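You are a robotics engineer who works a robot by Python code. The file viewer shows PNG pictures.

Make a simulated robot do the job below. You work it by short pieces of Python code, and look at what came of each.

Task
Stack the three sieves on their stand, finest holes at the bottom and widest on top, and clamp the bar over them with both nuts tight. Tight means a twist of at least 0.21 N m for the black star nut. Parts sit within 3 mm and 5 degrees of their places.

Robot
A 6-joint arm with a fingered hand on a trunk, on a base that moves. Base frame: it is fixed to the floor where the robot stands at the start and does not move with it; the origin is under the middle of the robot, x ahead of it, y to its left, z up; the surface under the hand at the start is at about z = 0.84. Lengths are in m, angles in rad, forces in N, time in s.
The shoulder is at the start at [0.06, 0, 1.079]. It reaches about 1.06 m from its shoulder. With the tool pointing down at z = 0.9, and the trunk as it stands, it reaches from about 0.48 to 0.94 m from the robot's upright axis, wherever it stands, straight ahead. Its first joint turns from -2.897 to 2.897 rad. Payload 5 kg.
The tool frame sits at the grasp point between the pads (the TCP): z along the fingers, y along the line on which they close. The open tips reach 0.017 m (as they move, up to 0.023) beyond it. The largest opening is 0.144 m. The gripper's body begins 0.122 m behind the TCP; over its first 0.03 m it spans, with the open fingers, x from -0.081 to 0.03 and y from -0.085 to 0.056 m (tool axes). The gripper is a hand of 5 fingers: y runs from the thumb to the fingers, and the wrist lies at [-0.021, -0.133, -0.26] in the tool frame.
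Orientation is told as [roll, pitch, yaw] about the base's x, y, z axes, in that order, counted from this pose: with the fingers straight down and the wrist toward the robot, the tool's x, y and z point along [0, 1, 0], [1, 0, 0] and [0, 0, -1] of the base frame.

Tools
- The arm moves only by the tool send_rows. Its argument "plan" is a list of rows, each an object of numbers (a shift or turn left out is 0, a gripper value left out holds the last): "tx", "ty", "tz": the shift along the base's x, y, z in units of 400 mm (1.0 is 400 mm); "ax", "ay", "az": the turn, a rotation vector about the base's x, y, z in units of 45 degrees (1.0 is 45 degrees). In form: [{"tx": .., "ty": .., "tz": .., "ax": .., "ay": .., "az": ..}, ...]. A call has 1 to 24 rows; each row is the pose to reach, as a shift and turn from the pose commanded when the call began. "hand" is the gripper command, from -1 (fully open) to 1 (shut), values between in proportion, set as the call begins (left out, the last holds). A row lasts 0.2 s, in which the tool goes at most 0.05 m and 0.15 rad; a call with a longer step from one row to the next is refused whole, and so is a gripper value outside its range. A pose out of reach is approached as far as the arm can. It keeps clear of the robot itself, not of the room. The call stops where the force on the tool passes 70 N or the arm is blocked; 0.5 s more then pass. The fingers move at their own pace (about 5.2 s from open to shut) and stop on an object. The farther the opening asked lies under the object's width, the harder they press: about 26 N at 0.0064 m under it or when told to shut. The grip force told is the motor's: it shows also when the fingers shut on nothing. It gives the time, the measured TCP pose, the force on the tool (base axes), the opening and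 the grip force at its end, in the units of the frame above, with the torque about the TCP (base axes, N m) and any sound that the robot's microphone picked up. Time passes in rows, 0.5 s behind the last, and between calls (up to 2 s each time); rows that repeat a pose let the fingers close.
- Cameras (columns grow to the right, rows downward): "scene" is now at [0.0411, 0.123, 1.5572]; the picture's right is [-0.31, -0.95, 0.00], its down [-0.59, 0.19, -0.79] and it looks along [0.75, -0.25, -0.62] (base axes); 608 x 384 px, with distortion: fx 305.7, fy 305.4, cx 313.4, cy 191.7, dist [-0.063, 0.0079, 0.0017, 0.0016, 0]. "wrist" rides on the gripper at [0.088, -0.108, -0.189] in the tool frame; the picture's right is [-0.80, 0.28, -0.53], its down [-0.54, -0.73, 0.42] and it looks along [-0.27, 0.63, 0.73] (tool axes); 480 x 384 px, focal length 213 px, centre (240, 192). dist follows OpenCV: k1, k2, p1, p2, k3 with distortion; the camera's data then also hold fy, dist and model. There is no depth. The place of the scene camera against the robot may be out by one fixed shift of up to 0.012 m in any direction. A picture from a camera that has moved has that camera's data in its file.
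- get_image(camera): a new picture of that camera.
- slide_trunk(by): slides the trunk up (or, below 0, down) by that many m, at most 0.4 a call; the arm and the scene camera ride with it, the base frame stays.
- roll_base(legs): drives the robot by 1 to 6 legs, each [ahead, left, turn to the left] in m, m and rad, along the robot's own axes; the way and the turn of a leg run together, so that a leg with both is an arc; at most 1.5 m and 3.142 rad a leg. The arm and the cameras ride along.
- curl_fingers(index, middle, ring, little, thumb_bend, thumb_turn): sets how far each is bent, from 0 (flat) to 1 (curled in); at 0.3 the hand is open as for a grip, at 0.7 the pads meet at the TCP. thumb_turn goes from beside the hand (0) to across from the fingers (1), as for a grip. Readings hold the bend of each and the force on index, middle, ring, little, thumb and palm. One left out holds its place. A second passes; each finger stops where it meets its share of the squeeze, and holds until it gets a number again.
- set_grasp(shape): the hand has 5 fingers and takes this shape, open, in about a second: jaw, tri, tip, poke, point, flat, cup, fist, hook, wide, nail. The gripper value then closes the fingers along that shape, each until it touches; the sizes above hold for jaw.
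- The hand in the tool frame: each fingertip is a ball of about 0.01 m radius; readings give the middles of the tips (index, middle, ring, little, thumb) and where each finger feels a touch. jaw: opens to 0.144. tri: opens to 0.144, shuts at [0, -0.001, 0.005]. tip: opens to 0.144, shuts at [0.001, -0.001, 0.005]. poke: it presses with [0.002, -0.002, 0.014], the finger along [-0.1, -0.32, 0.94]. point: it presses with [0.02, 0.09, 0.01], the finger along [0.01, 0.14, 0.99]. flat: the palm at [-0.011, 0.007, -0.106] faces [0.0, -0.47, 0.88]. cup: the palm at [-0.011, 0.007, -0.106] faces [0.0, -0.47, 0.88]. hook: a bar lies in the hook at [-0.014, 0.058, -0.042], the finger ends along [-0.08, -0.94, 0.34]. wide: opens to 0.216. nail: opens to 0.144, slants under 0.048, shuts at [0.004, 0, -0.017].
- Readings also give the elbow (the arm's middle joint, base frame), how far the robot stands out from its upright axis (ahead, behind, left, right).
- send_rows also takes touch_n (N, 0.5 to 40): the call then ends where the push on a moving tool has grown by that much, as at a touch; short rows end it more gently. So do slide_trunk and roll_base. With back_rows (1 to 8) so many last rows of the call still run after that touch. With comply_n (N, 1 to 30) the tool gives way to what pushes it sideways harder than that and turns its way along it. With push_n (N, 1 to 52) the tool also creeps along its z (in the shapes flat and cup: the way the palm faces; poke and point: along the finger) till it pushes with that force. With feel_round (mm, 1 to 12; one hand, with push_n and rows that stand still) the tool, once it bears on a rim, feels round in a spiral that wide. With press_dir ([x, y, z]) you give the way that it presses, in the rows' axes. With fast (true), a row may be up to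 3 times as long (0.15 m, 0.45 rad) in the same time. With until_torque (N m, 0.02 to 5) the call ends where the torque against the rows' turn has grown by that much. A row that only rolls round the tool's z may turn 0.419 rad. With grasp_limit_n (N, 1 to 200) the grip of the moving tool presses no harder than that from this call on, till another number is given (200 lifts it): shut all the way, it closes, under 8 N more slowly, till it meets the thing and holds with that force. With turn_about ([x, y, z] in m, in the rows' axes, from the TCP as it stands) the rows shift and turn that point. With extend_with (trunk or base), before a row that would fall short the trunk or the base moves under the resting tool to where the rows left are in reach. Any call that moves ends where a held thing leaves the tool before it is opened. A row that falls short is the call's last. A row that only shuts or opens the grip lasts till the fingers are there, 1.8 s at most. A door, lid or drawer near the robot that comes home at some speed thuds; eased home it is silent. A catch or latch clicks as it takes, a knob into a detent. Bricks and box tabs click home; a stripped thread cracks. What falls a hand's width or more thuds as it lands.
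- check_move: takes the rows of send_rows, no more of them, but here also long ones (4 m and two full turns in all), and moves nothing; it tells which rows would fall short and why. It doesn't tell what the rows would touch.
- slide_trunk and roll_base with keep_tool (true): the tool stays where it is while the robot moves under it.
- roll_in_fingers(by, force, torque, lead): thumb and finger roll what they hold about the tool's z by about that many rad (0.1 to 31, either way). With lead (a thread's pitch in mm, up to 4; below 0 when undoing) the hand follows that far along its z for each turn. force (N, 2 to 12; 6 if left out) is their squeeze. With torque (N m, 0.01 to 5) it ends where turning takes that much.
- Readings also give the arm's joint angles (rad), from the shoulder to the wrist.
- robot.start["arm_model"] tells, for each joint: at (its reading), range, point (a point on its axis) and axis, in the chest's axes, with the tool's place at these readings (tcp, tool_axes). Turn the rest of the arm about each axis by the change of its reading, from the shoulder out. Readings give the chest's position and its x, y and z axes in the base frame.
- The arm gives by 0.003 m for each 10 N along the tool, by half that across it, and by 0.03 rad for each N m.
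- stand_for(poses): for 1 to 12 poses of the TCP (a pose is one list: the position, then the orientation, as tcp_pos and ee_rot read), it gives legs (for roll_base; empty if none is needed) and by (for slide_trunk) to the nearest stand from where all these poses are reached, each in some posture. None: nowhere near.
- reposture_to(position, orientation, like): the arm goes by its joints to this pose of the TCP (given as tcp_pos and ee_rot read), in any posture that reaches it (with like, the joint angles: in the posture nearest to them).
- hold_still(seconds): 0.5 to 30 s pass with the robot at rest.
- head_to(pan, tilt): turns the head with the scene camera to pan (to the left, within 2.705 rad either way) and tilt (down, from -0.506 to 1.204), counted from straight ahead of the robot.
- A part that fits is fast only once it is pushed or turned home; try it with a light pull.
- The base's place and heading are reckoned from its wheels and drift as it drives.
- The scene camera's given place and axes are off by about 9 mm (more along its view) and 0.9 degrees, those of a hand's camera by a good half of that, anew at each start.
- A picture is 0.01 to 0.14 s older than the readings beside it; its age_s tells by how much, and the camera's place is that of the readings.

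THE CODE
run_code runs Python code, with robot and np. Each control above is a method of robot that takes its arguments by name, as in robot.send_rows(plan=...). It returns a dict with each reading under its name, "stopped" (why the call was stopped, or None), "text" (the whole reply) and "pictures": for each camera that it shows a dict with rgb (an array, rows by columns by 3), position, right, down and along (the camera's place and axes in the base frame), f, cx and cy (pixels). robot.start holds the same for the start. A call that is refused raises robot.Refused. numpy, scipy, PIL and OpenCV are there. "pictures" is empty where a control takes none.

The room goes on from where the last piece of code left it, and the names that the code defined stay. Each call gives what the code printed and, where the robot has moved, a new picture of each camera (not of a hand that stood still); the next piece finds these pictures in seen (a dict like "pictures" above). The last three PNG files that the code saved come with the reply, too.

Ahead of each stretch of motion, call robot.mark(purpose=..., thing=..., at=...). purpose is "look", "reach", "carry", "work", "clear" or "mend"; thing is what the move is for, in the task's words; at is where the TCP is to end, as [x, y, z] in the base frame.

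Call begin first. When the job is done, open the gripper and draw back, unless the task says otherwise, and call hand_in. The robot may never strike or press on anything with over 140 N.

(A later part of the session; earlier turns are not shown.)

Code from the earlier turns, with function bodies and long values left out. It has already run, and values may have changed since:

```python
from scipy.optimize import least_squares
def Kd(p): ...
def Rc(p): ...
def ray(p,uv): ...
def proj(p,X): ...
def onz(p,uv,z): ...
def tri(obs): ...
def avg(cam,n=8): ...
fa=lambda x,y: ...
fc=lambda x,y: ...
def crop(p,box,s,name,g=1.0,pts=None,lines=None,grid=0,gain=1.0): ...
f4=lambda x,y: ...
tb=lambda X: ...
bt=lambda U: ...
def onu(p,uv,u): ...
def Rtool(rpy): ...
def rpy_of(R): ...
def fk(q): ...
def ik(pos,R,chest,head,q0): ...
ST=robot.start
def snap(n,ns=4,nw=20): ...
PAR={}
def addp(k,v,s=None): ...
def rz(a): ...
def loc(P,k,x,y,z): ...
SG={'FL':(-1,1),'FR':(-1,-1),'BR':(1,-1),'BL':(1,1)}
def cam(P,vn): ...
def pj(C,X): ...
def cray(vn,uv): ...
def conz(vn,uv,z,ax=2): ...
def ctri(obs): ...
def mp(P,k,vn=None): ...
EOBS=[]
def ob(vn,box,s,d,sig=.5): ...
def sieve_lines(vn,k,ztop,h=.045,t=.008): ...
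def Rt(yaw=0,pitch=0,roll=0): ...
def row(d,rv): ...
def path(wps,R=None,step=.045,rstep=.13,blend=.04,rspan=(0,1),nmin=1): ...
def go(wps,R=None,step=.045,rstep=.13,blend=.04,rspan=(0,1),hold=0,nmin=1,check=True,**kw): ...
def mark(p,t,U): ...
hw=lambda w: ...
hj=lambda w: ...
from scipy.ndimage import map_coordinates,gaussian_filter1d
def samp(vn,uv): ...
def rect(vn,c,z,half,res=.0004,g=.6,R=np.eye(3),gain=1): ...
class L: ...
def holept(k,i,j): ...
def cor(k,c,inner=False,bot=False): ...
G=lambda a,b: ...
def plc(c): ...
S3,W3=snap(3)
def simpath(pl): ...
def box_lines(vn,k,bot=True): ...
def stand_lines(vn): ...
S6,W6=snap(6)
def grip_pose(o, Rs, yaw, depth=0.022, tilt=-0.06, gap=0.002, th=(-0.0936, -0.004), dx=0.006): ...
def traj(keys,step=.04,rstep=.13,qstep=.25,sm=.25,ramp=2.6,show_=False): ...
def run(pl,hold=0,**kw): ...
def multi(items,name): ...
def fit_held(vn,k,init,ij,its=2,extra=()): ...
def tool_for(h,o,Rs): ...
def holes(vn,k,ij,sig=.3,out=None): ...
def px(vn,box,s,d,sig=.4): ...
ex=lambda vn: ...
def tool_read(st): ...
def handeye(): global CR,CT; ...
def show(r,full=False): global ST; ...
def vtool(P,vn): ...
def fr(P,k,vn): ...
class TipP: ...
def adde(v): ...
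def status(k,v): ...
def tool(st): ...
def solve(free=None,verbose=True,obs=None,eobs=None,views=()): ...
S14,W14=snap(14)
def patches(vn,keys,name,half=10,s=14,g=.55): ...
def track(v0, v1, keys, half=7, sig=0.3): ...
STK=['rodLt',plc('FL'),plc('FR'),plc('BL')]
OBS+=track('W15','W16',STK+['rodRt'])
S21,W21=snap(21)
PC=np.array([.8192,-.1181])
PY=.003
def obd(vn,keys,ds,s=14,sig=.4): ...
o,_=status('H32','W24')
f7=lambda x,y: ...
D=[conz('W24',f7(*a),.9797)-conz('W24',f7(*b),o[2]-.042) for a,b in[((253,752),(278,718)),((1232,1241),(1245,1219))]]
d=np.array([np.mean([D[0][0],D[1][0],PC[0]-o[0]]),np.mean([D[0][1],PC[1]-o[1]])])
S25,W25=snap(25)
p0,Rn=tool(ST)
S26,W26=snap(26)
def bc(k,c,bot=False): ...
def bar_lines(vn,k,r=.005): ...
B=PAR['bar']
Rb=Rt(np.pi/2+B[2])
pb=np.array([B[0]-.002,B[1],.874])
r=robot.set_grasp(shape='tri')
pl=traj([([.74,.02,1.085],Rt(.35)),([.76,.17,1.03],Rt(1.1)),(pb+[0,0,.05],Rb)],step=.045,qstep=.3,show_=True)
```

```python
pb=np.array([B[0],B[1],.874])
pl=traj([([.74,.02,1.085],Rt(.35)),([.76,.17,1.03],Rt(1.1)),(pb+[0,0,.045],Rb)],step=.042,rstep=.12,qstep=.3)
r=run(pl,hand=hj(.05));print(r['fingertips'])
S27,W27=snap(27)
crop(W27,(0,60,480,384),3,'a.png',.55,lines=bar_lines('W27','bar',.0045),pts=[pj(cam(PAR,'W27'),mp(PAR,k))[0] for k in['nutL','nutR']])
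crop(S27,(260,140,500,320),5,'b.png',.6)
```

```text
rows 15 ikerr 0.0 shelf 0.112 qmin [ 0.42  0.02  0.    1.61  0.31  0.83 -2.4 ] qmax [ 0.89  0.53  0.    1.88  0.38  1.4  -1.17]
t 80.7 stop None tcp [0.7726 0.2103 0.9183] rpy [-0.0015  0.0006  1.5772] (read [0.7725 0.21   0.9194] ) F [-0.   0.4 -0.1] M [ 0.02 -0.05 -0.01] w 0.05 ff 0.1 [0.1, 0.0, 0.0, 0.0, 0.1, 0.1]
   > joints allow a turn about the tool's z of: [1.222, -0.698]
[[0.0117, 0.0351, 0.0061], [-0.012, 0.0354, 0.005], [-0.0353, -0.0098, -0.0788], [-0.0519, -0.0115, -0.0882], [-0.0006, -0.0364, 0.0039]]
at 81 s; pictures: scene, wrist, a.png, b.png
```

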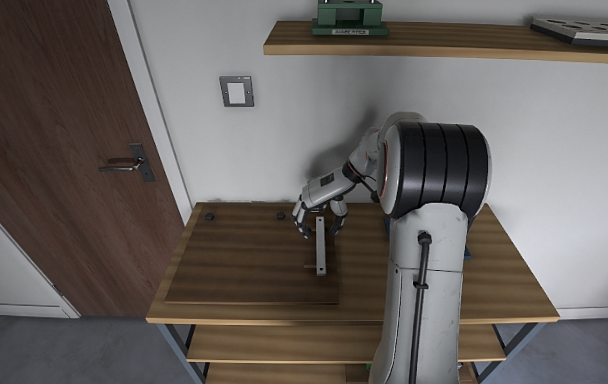

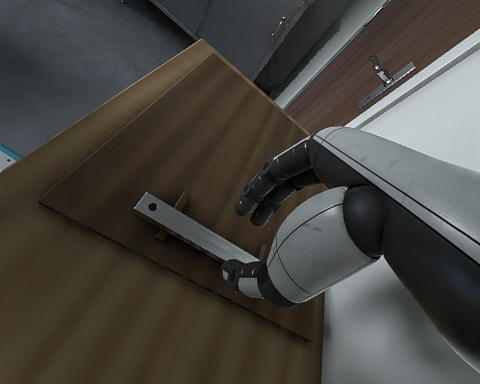

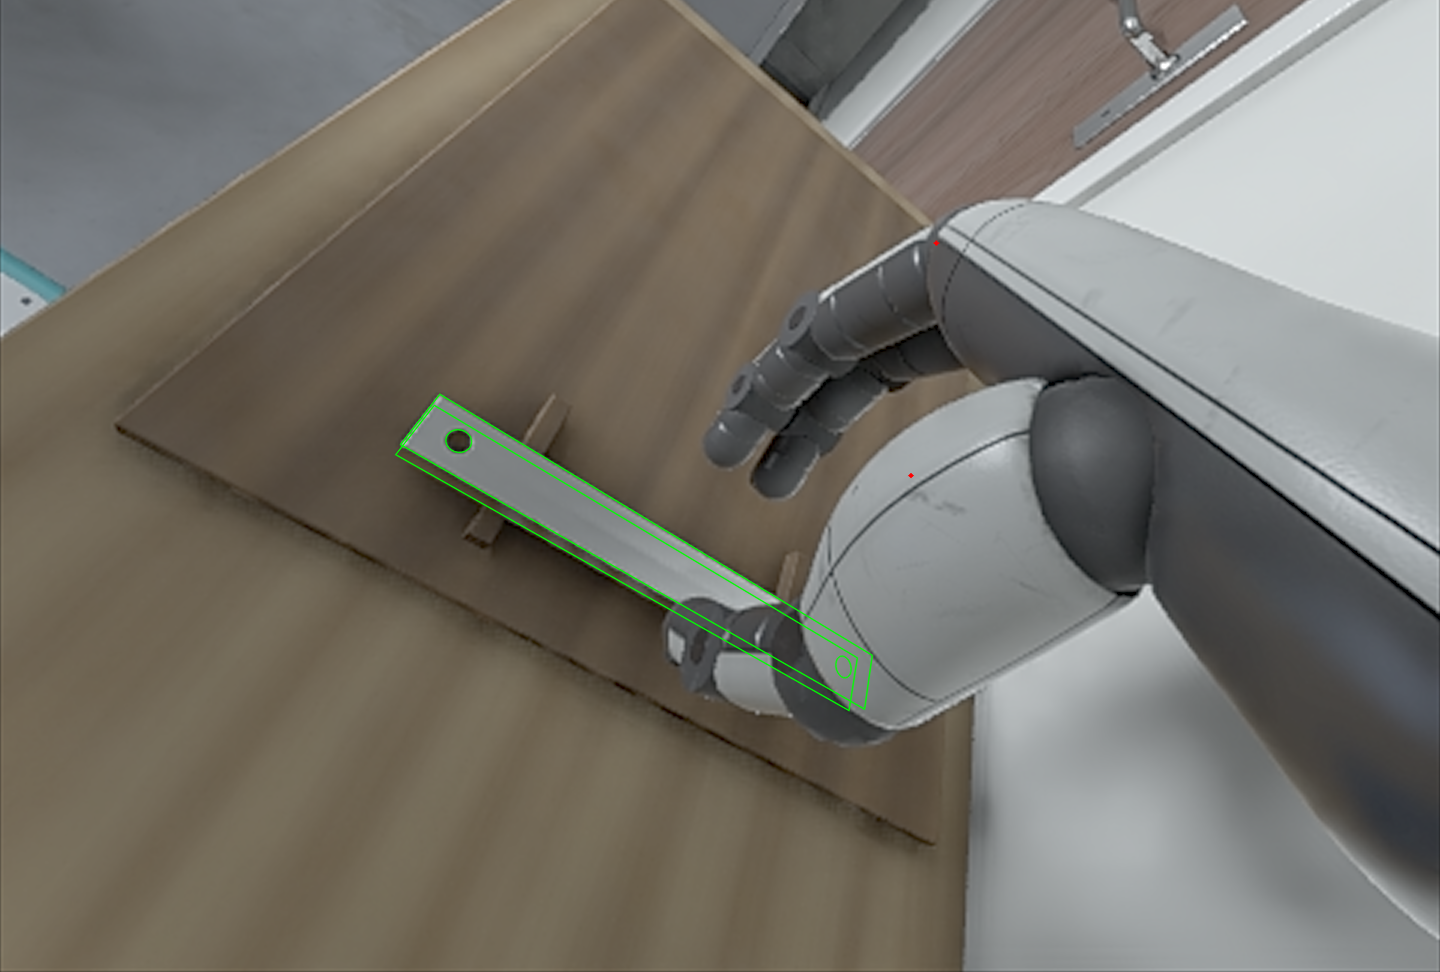

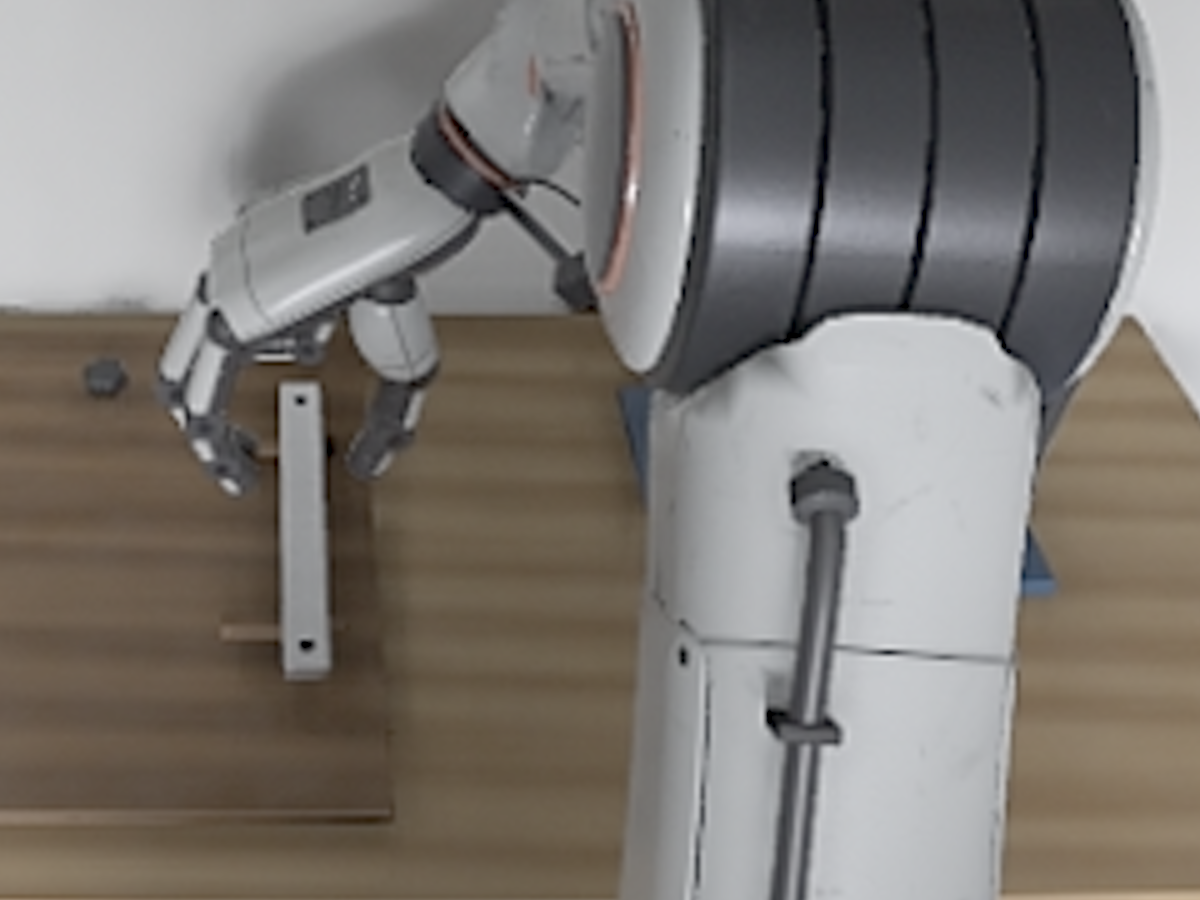

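```python
r=go([[B[0],B[1]+.0003,.8698]],None,step=.02,check=False,hand=hj(.038))
r=robot.send_rows(plan=[row([0,0,0],[0,0,0])]*2,hand=1,grasp_limit_n=14);show(r);print(r['fingertips'])
S28,W28=snap(28)
crop(W28,(110,130,360,340),5,'a.png',.55,lines=bar_lines('W28','bar',.0045))
crop(S28,(270,180,370,290),9,'b.png',.6)
```

```text
t 82.0 stop None tcp [0.7732 0.21   0.871 ] rpy [-0.0023 -0.0015  1.5782] (read [0.7743 0.2078 0.8712] ) F [ 0.4 -0.3 -0.5] M [-0.02 -0.01 -0.01] w 0.0367 ff 0.0 [0.1, 0.0, 0.1, 0.1, 0.0, 0.0]
   > joints allow a turn about the tool's z of: [1.222, -0.698]
t 83.7 stop None tcp [0.7732 0.21   0.8708] rpy [-0.0021 -0.0018  1.5781] (read [0.7742 0.2077 0.871 ] ) F [ 0.4  0.8 -0.1] M [ 0.    0.02 -0.03] w 0.0198 ff 14.4 [7.3, 5.8, 0.1, 0.0, 13.0, 0.0]
   > mean force: [0.12, 0.14, 0.07]
   > touch: [[0.0121, 0.01, 0.0061], [-0.0117, 0.0111, 0.0053], -, -, [0.0001, -0.0142, 0.0039]]
   > joints allow a turn about the tool's z of: [1.222, -0.698]
[[0.0126, 0.0179, 0.0055], [-0.0127, 0.0173, 0.0048], [-0.0349, -0.0086, -0.088], [-0.0504, -0.0093, -0.0958], [0.0004, -0.0218, 0.004]]
at 84 s; pictures: scene, wrist, a.png, b.png
```

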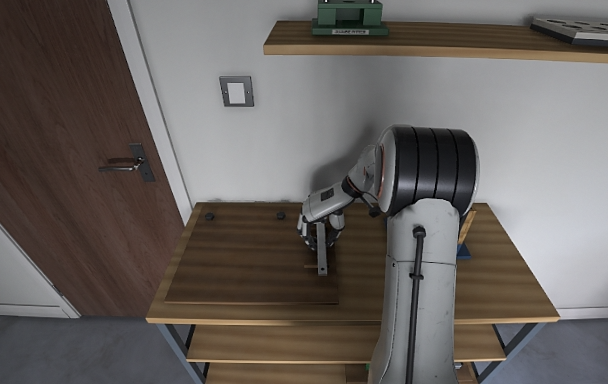

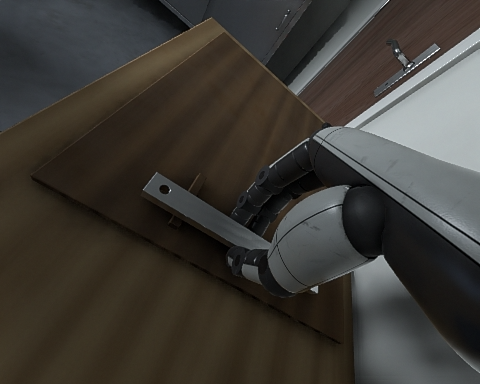

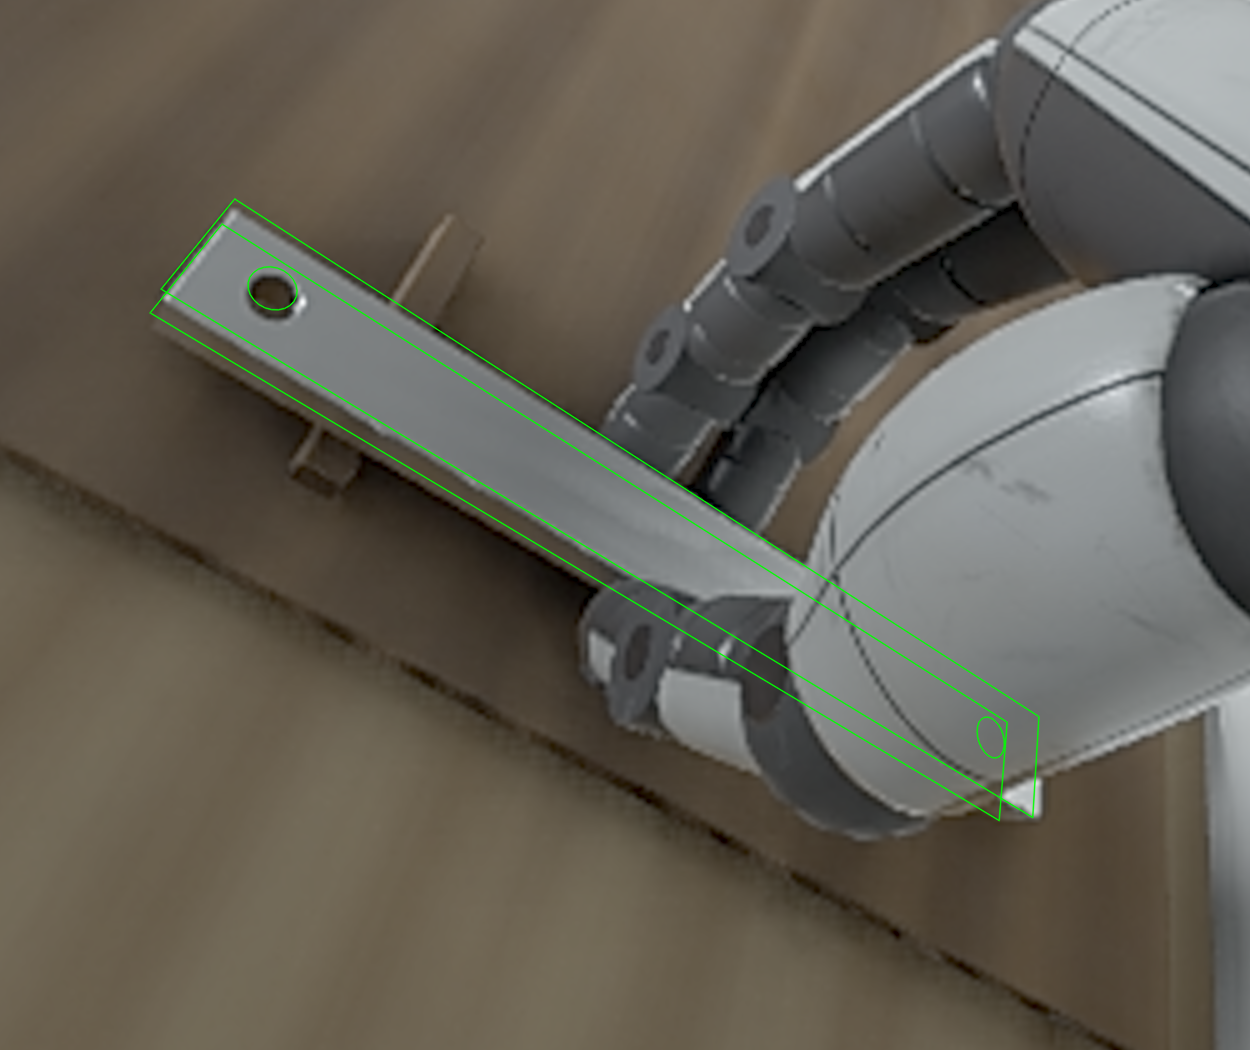

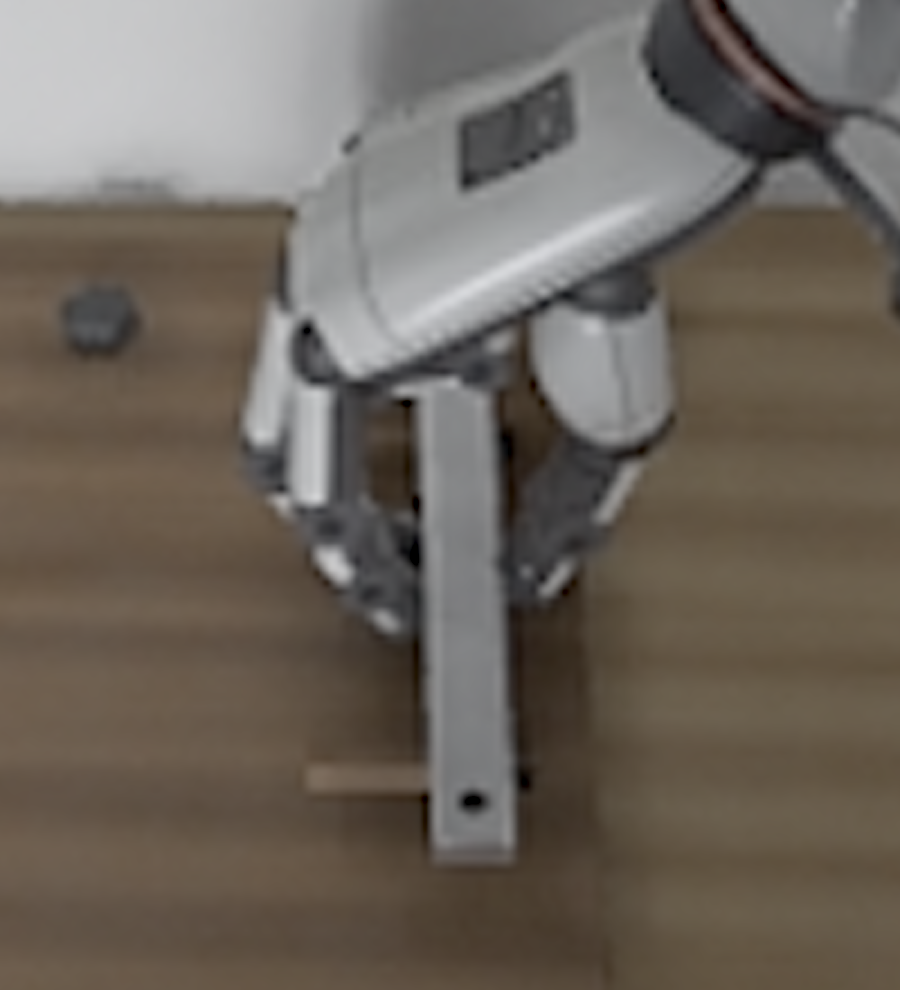

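```python
PC=PAR['pan'][:2].copy();PY=PAR['pan'][2]
mark('carry','bar',[PC[0]+.002,PC[1],1.032])
p0,_=tool(ST)
r=go([p0+[0,0,.05]],None,step=.02,check=False);print(r['fingertips'])
S29,W29=snap(29)
addp('Hbar',[-.002,0,0,0,0,-np.pi/2],[.01,.01,.002,.1,.1,.1])
def edge(vn,k1,k2,t0,t1,n=16,rng=2.5,sig=.6,sign=0,out=None):
    C=cam(PAR,vn);A=mp(PAR,k1,vn);Bb=mp(PAR,k2,vn);t=np.linspace(t0,t1,n);q=pj(C,A+t[:,None]*(Bb-A));d=q[-1]-q[0];d/=np.linalg.norm(d);nn=np.array([-d[1],d[0]])
    s=np.arange(-rng-1.5,rng+1.51,.05);I=sum(samp(vn,q[:,None]+s[None,:,None]*nn+a*d) for a in(-1.5,-.75,0,.75,1.5))/5
    g=np.gradient(gaussian_filter1d(I,12,axis=1),axis=1);g=np.linalg.norm(g,axis=2) if sign==0 else sign*g.sum(2);g[:,np.abs(s)>rng]=-1e9;e=s[g.argmax(1)]
    (EOBS if out is None else out).append((vn,k1,k2,t,q+e[:,None]*nn,np.tile(nn,(n,1)),sig));return e.round(1)
crop(W29,(110,130,360,340),5,'a.png',.55,lines=bar_lines('W29','Hbar',.0045))
multi([(W29,(135,165,185,210),15,.6),(W29,(290,265,335,310),15,.6)],'b.png')
crop(S29,(270,170,370,280),9,'c.png',.6,lines=bar_lines('S29','Hbar',.0045)[:1])
```

```text
t 85.0 stop None tcp [0.7729 0.2093 0.919 ] rpy [-0.0003  0.0005  1.5771] (read [0.7737 0.2096 0.9193] ) F [-0.8 -0.1 -0.9] M [ 0.02 -0.    0.03] w 0.0193 ff 14.3 [6.9, 6.1, 0.0, 0.0, 12.8, 0.0]
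   > touch: [[0.013, 0.0096, 0.0068], [-0.0134, 0.0108, 0.0046], -, -, [-0.0006, -0.0139, 0.0041]]
   > joints allow a turn about the tool's z of: [1.222, -0.698]
[[0.0126, 0.0179, 0.0055], [-0.0127, 0.0181, 0.0065], [-0.0355, -0.0074, -0.092], [-0.0529, -0.0069, -0.0999], [0.0004, -0.0218, 0.004]]
at 85 s; pictures: scene, wrist, a.png, b.png, c.png
```

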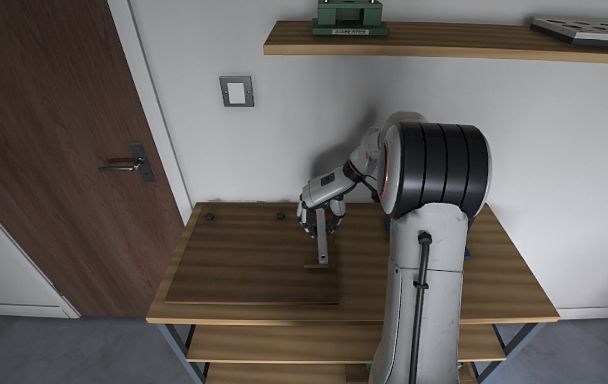

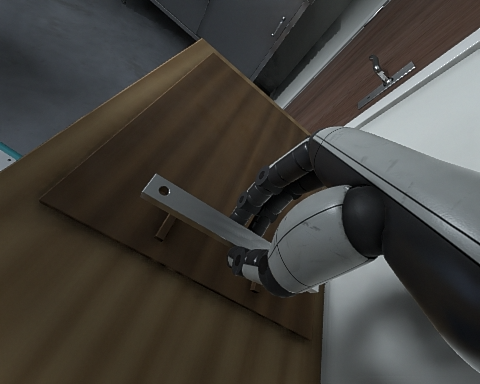

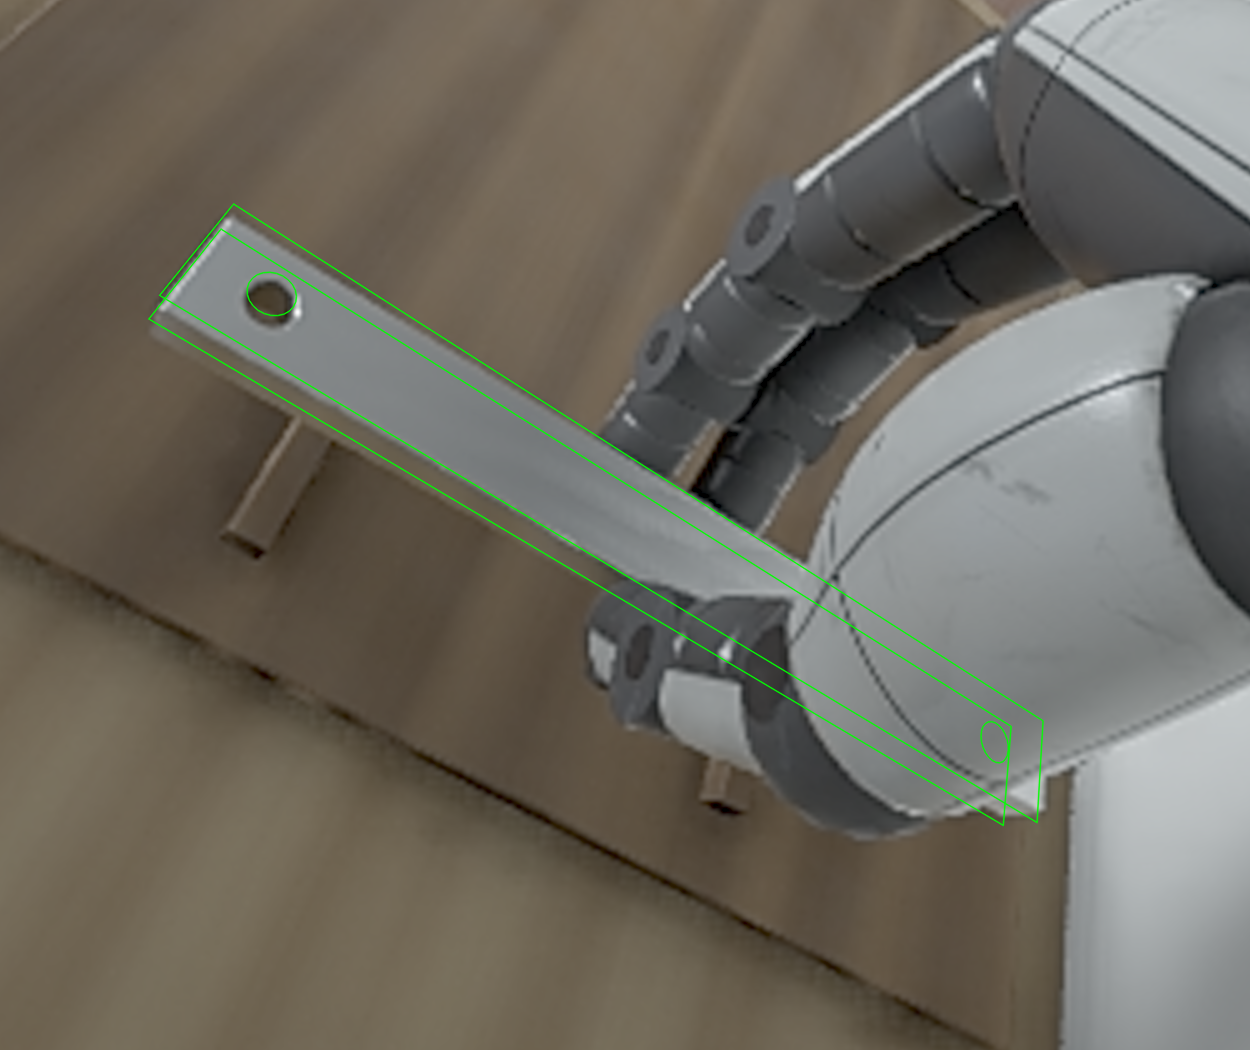

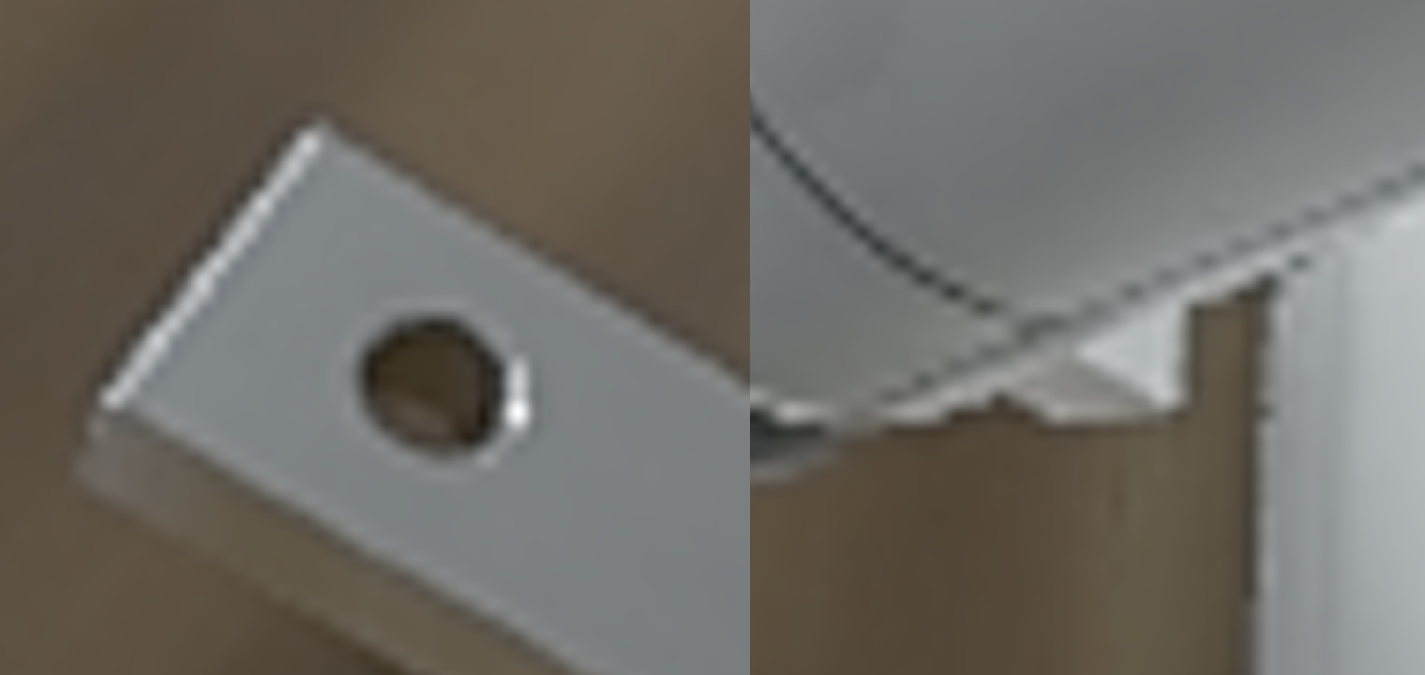

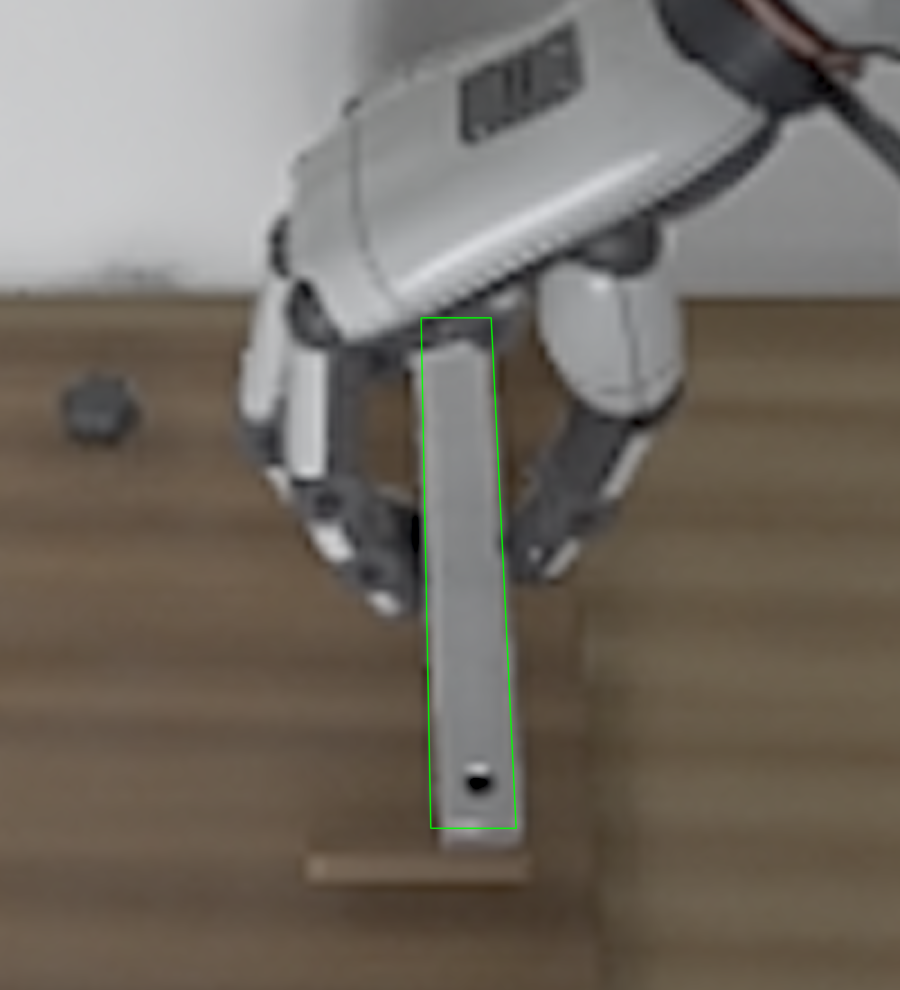

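```python
def bh(k,s,bot=0): return L(k,lambda P:[s*P['hd'][0],0,-bot*P['bth'][0]],'hole%d'%s)
def barhole(vn,k,s,sig=.15,out=None):
    C=cam(PAR,vn);o,R=fr(PAR,k,vn);f=bh(k,s);c=f(PAR,vn)
    for it in range(3):
        an=np.linspace(0,2*np.pi,32,endpoint=False);d=np.c_[np.cos(an),np.sin(an),0*an]@R.T;rs=np.linspace(.0025,.0075,51)
        I=samp(vn,pj(C,(c+d[:,None]*rs[None,:,None]).reshape(-1,3)).reshape(32,51,2)).sum(2);I=np.minimum(I,np.median(I[:,-5:]))
        e=rs[np.gradient(gaussian_filter1d(I,4,axis=1),axis=1).argmax(1)]
        x=least_squares(lambda x:x[0]*np.cos(an)+x[1]*np.sin(an)+x[2]-e,[0,0,.0045],loss='soft_l1',f_scale=.0002).x;c=c+R@[x[0],x[1],0]
    print('hole r',round(x[2]*1e3,2),pj(C,c)[0]);(OBS if out is None else out).append((vn,f,pj(C,c)[0],sig))
def baredges(vn,k,out=None,tmax=.4,pr=True):
    E=[edge(vn,bc(k,'FL'),bc(k,'BL'),.02,tmax,rng=1.5,out=out),edge(vn,bc(k,'FR'),bc(k,'BR'),.03,tmax,rng=1.5,out=out),edge(vn,bc(k,'FR',1),bc(k,'BR',1),.02,tmax,rng=1.3,out=out)]
    if pr:
        for e in E: print(e)
adde('W27');barhole('W27','bar',-1);baredges('W27','bar',tmax=.48)
print(edge('W6',bc('bar','FL'),bc('bar','BL'),.1,.85,rng=1.5),edge('W6',bc('bar','FR'),bc('bar','BR'),.03,.97,rng=1.5))
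print(edge('W3',bc('bar','FL'),bc('bar','BL'),.65,.98,rng=1.5),edge('W3',bc('bar','FR'),bc('bar','BR'),.68,.98,rng=1.5),edge('W3',bc('bar','FL',1),bc('bar','BL',1),.83,.98,rng=1.5))
solve(['bar','bw','bth','zbar','eW27'],views=['W27'])
adde('W29')
ob('W29',(135,165),15,{bc('Hbar','FL'):(319,114),bc('Hbar','FR'):(97,404),bc('Hbar','FR',1):(72,478)});ob('W29',(290,265),15,{bc('Hbar','BR'):(1180-750,421),bc('Hbar','BR',1):(1052-750,425)},.35)
barhole('W29','Hbar',-1);ob('S29',(270,170),9,{bh('Hbar',-1):(479,781)},.4);ob('S27',(260,140),5,{bh('bar',-1):(307,645),bh('bar',1):(301,400)},.3)
solve(['Hbar','eW29']);baredges('W29','Hbar');solve(['Hbar','eW29'],views=['W29','S29','S27']);status('Hbar','W29')
for v,k,t0,t1 in[('W7','L',.12,.3),('W7','R',.12,.6),('W11','L',.1,.2)]:
    C=cam(PAR,v);A=mp(PAR,'rod'+k+'t');n=np.cross(A-C[0],[0,0,1]);n/=np.linalg.norm(n);s=np.linspace(-.008,.008,33)
    print(v,k,np.mean([samp(v,pj(C,A-[0,0,t*.19]+s[:,None]*n)).mean(1) for t in np.linspace(t0,t1,20)],0).round())
```

```text
hole r 4.61 [152.3666 206.5411]
[0.3 0.2 0.2 0.2 0.1 0.2 0.1 0.2 0.2 0.2 0.4 0.3 0.3 0.3 0.3 0.2]
[-0.2 -0.2 -0.2 -0.  -0.1 -0.1 -0.2 -0.1  0.1 -0.   0.   0.1  0.2  0.1  0.2  0.2]
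[0.2 0.3 0.4 0.3 0.3 0.3 0.4 0.4 0.4 0.4 0.4 0.4 0.5 0.4 0.4 0.5]
[ 0.1 -0.1 -0.  -0.1 -0.  -0.1 -0.1 -0.1 -0.1 -0.1 -0.1 -0.1 -0.1 -0.2 -0.2 -0.1] [-0.2 -0.4  0.1 -0.2 -0.2 -0.3 -0.1 -0.1 -0.1 -0.  -0.  -0.2 -0.  -0.  -0.1 -0.2]
[-0.8 -0.6 -0.8 -0.6 -0.8 -0.5 -0.7 -0.5 -0.7 -0.5 -0.5 -0.6 -0.5 -0.7 -0.5 -0.8] [-0.7 -0.8 -0.7 -0.8 -0.6 -0.7 -0.6 -0.6 -0.5 -0.6 -0.5 -0.7 -0.4 -0.6 -0.5 -0.6] [-1.2 -1.5 -1.5 -1.5 -1.4 -1.3 -1.2 -1.3 -1.4 -1.4 -1.3 -1.2 -1.2 -1.2 -1.2 -1.2]
bar [0.7729 0.2095 0.0052]
bw [0.0121]
bth [0.0112]
zbar [0.8695]
eW27 [ 0.0002  0.0001  0.0001  0.0002 -0.0004  0.0003]
hole r 4.65 [163.4213 190.2021]
Hbar [-0.0022 -0.0007  0.0003  0.0311 -0.0351 -1.5511]
eW29 [ 0.0002 -0.      0.0001  0.0001 -0.0001 -0.0001]
[0.6 0.6 0.6 0.5 0.5 0.5 0.5 0.4 0.4 0.4 0.5 0.4 0.4 0.4 0.5 0.4]
[-0.7 -0.6 -0.5 -0.7 -0.7 -0.8 -0.7 -0.7 -0.8 -0.8 -0.7 -0.8 -0.7 -0.7 -0.3 -0.1]
[-0.  -0.   0.1  0.   0.   0.2  0.1 -0.   0.1 -0.  -0.1  0.  -0.2 -0.  -0.  -0.2]
Hbar [-0.0016 -0.0007 -0.0005 -0.0165  0.0081 -1.5528]
eW29 [ 0.0003 -0.0002  0.0002 -0.     -0.0002 -0.0001]
  res W29 Hbar:barBRb [0.6 0.2]
Hbar at [0.7739 0.2075 0.9187] rpy [-0.0163 -0.0057  0.0242]
W7 L [ 80.  81.  82.  83.  83.  82.  82.  85.  89.  95.  95.  82.  65.  50.  42.  38.  38.  38.  39.  41.  42.  44.  45.  51.  71.  94. 103. 101.  98.  97.  96.
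  96.  96.]
W7 R [187. 187. 189. 191. 194. 196. 194. 182. 157. 128. 105.  94.  91.  88.  79.  69.  61.  58.  61.  70.  79.  86.  98. 119. 149. 180. 198. 204. 203. 199. 197.
 196. 195.]
W11 L [95. 95. 95. 95. 95. 95. 95. 96. 98. 90. 55. 39. 41. 46. 51. 55. 60. 60. 57. 54. 49. 44. 40. 36. 37. 62. 89. 87. 84. 83. 82. 82. 81.]
at 85 s; pictures: none, as the robot has not moved
```

```python
h=PAR['Hbar'].copy();h[3:5]=0
pa,Ra=tool_for(h,[*PC,1.065],rz(PY-np.pi/2));print(pa,rpy_of(Ra))
pl=traj([([.77,.195,1.0],Rt(1.3)),([.765,.12,1.08],Rt(.7)),([.80,-.06,1.085],Rt(.1)),(pa,Ra)],step=.035,rstep=.11,qstep=.22,show_=True)
r=run(pl);print(r['fingertips'])
S30,W30=snap(30)
crop(W30,(60,130,360,360),4.5,'a.png',.55,lines=bar_lines('W30','Hbar',.0046),pts=[pj(cam(PAR,'W30'),mp(PAR,k,'W30'))[0] for k in STK+['rodRt']+[cor('P32b',c,i) for c in SG for i in(0,1)]])
multi([(W30,(135,165,185,215),15,.6),(W30,(290,265,335,315),15,.6)],'b.png')
crop(S30,(380,130,500,240),9,'c.png',.6)
```

```text
[ 0.82   -0.1173  1.0655] [ 0.      0.     -0.0119]
rows 17 ikerr 0.0 shelf 0.093 qmin [ 0.42  0.1   0.    1.59  0.22  0.86 -2.4 ] qmax [ 0.84  0.52  0.    1.79  0.37  1.4  -0.98]
[0.772 0.207 0.931] [-0.    0.    1.54]
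[0.772 0.203 0.956] [-0.    0.    1.45]
[0.77  0.196 0.984] [-0.    0.    1.34]
[0.769 0.185 1.006] [-0.    0.    1.23]
[0.769 0.173 1.023] [-0.    0.    1.12]
[0.768 0.159 1.038] [-0.    0.    1.02]
[0.767 0.145 1.052] [-0.    0.    0.91]
[0.767 0.128 1.064] [-0.   0.   0.8]
[0.769 0.107 1.073] [-0.    0.    0.69]
[0.773 0.081 1.079] [-0.    0.    0.58]
[0.779 0.051 1.081] [-0.    0.    0.47]
[0.785 0.019 1.083] [-0.    0.    0.36]
[ 0.791 -0.014  1.083] [-0.    0.    0.25]
[ 0.799 -0.048  1.083] [-0.    0.    0.15]
[ 0.808 -0.081  1.077] [-0.    0.    0.06]
[ 0.816 -0.105  1.07 ] [-0.    0.    0.01]
[ 0.82  -0.117  1.066] [ 0.    0.   -0.01]
t 88.9 stop None tcp [ 0.8214 -0.1181  1.0649] rpy [ 0.0008  0.0021 -0.0057] (read [ 0.8213 -0.1172  1.0654] ) F [ 0.5 -0.3 -1.3] M [-0.03 -0.03  0.01] w 0.0193 ff 13.9 [7.0, 6.0, 0.1, 0.0, 12.8, 0.0]
   > touch: [[0.0117, 0.0097, 0.0066], [-0.0136, 0.0115, 0.0051], -, -, [0.0007, -0.0138, 0.0039]]
   > joints allow a turn about the tool's z of: [2.443, -1.396]
[[0.0126, 0.0179, 0.0055], [-0.0127, 0.0181, 0.0065], [-0.0355, -0.0074, -0.092], [-0.0529, -0.0069, -0.0999], [0.0004, -0.0218, 0.004]]
at 89 s; pictures: scene, wrist, a.png, b.png, c.png
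```

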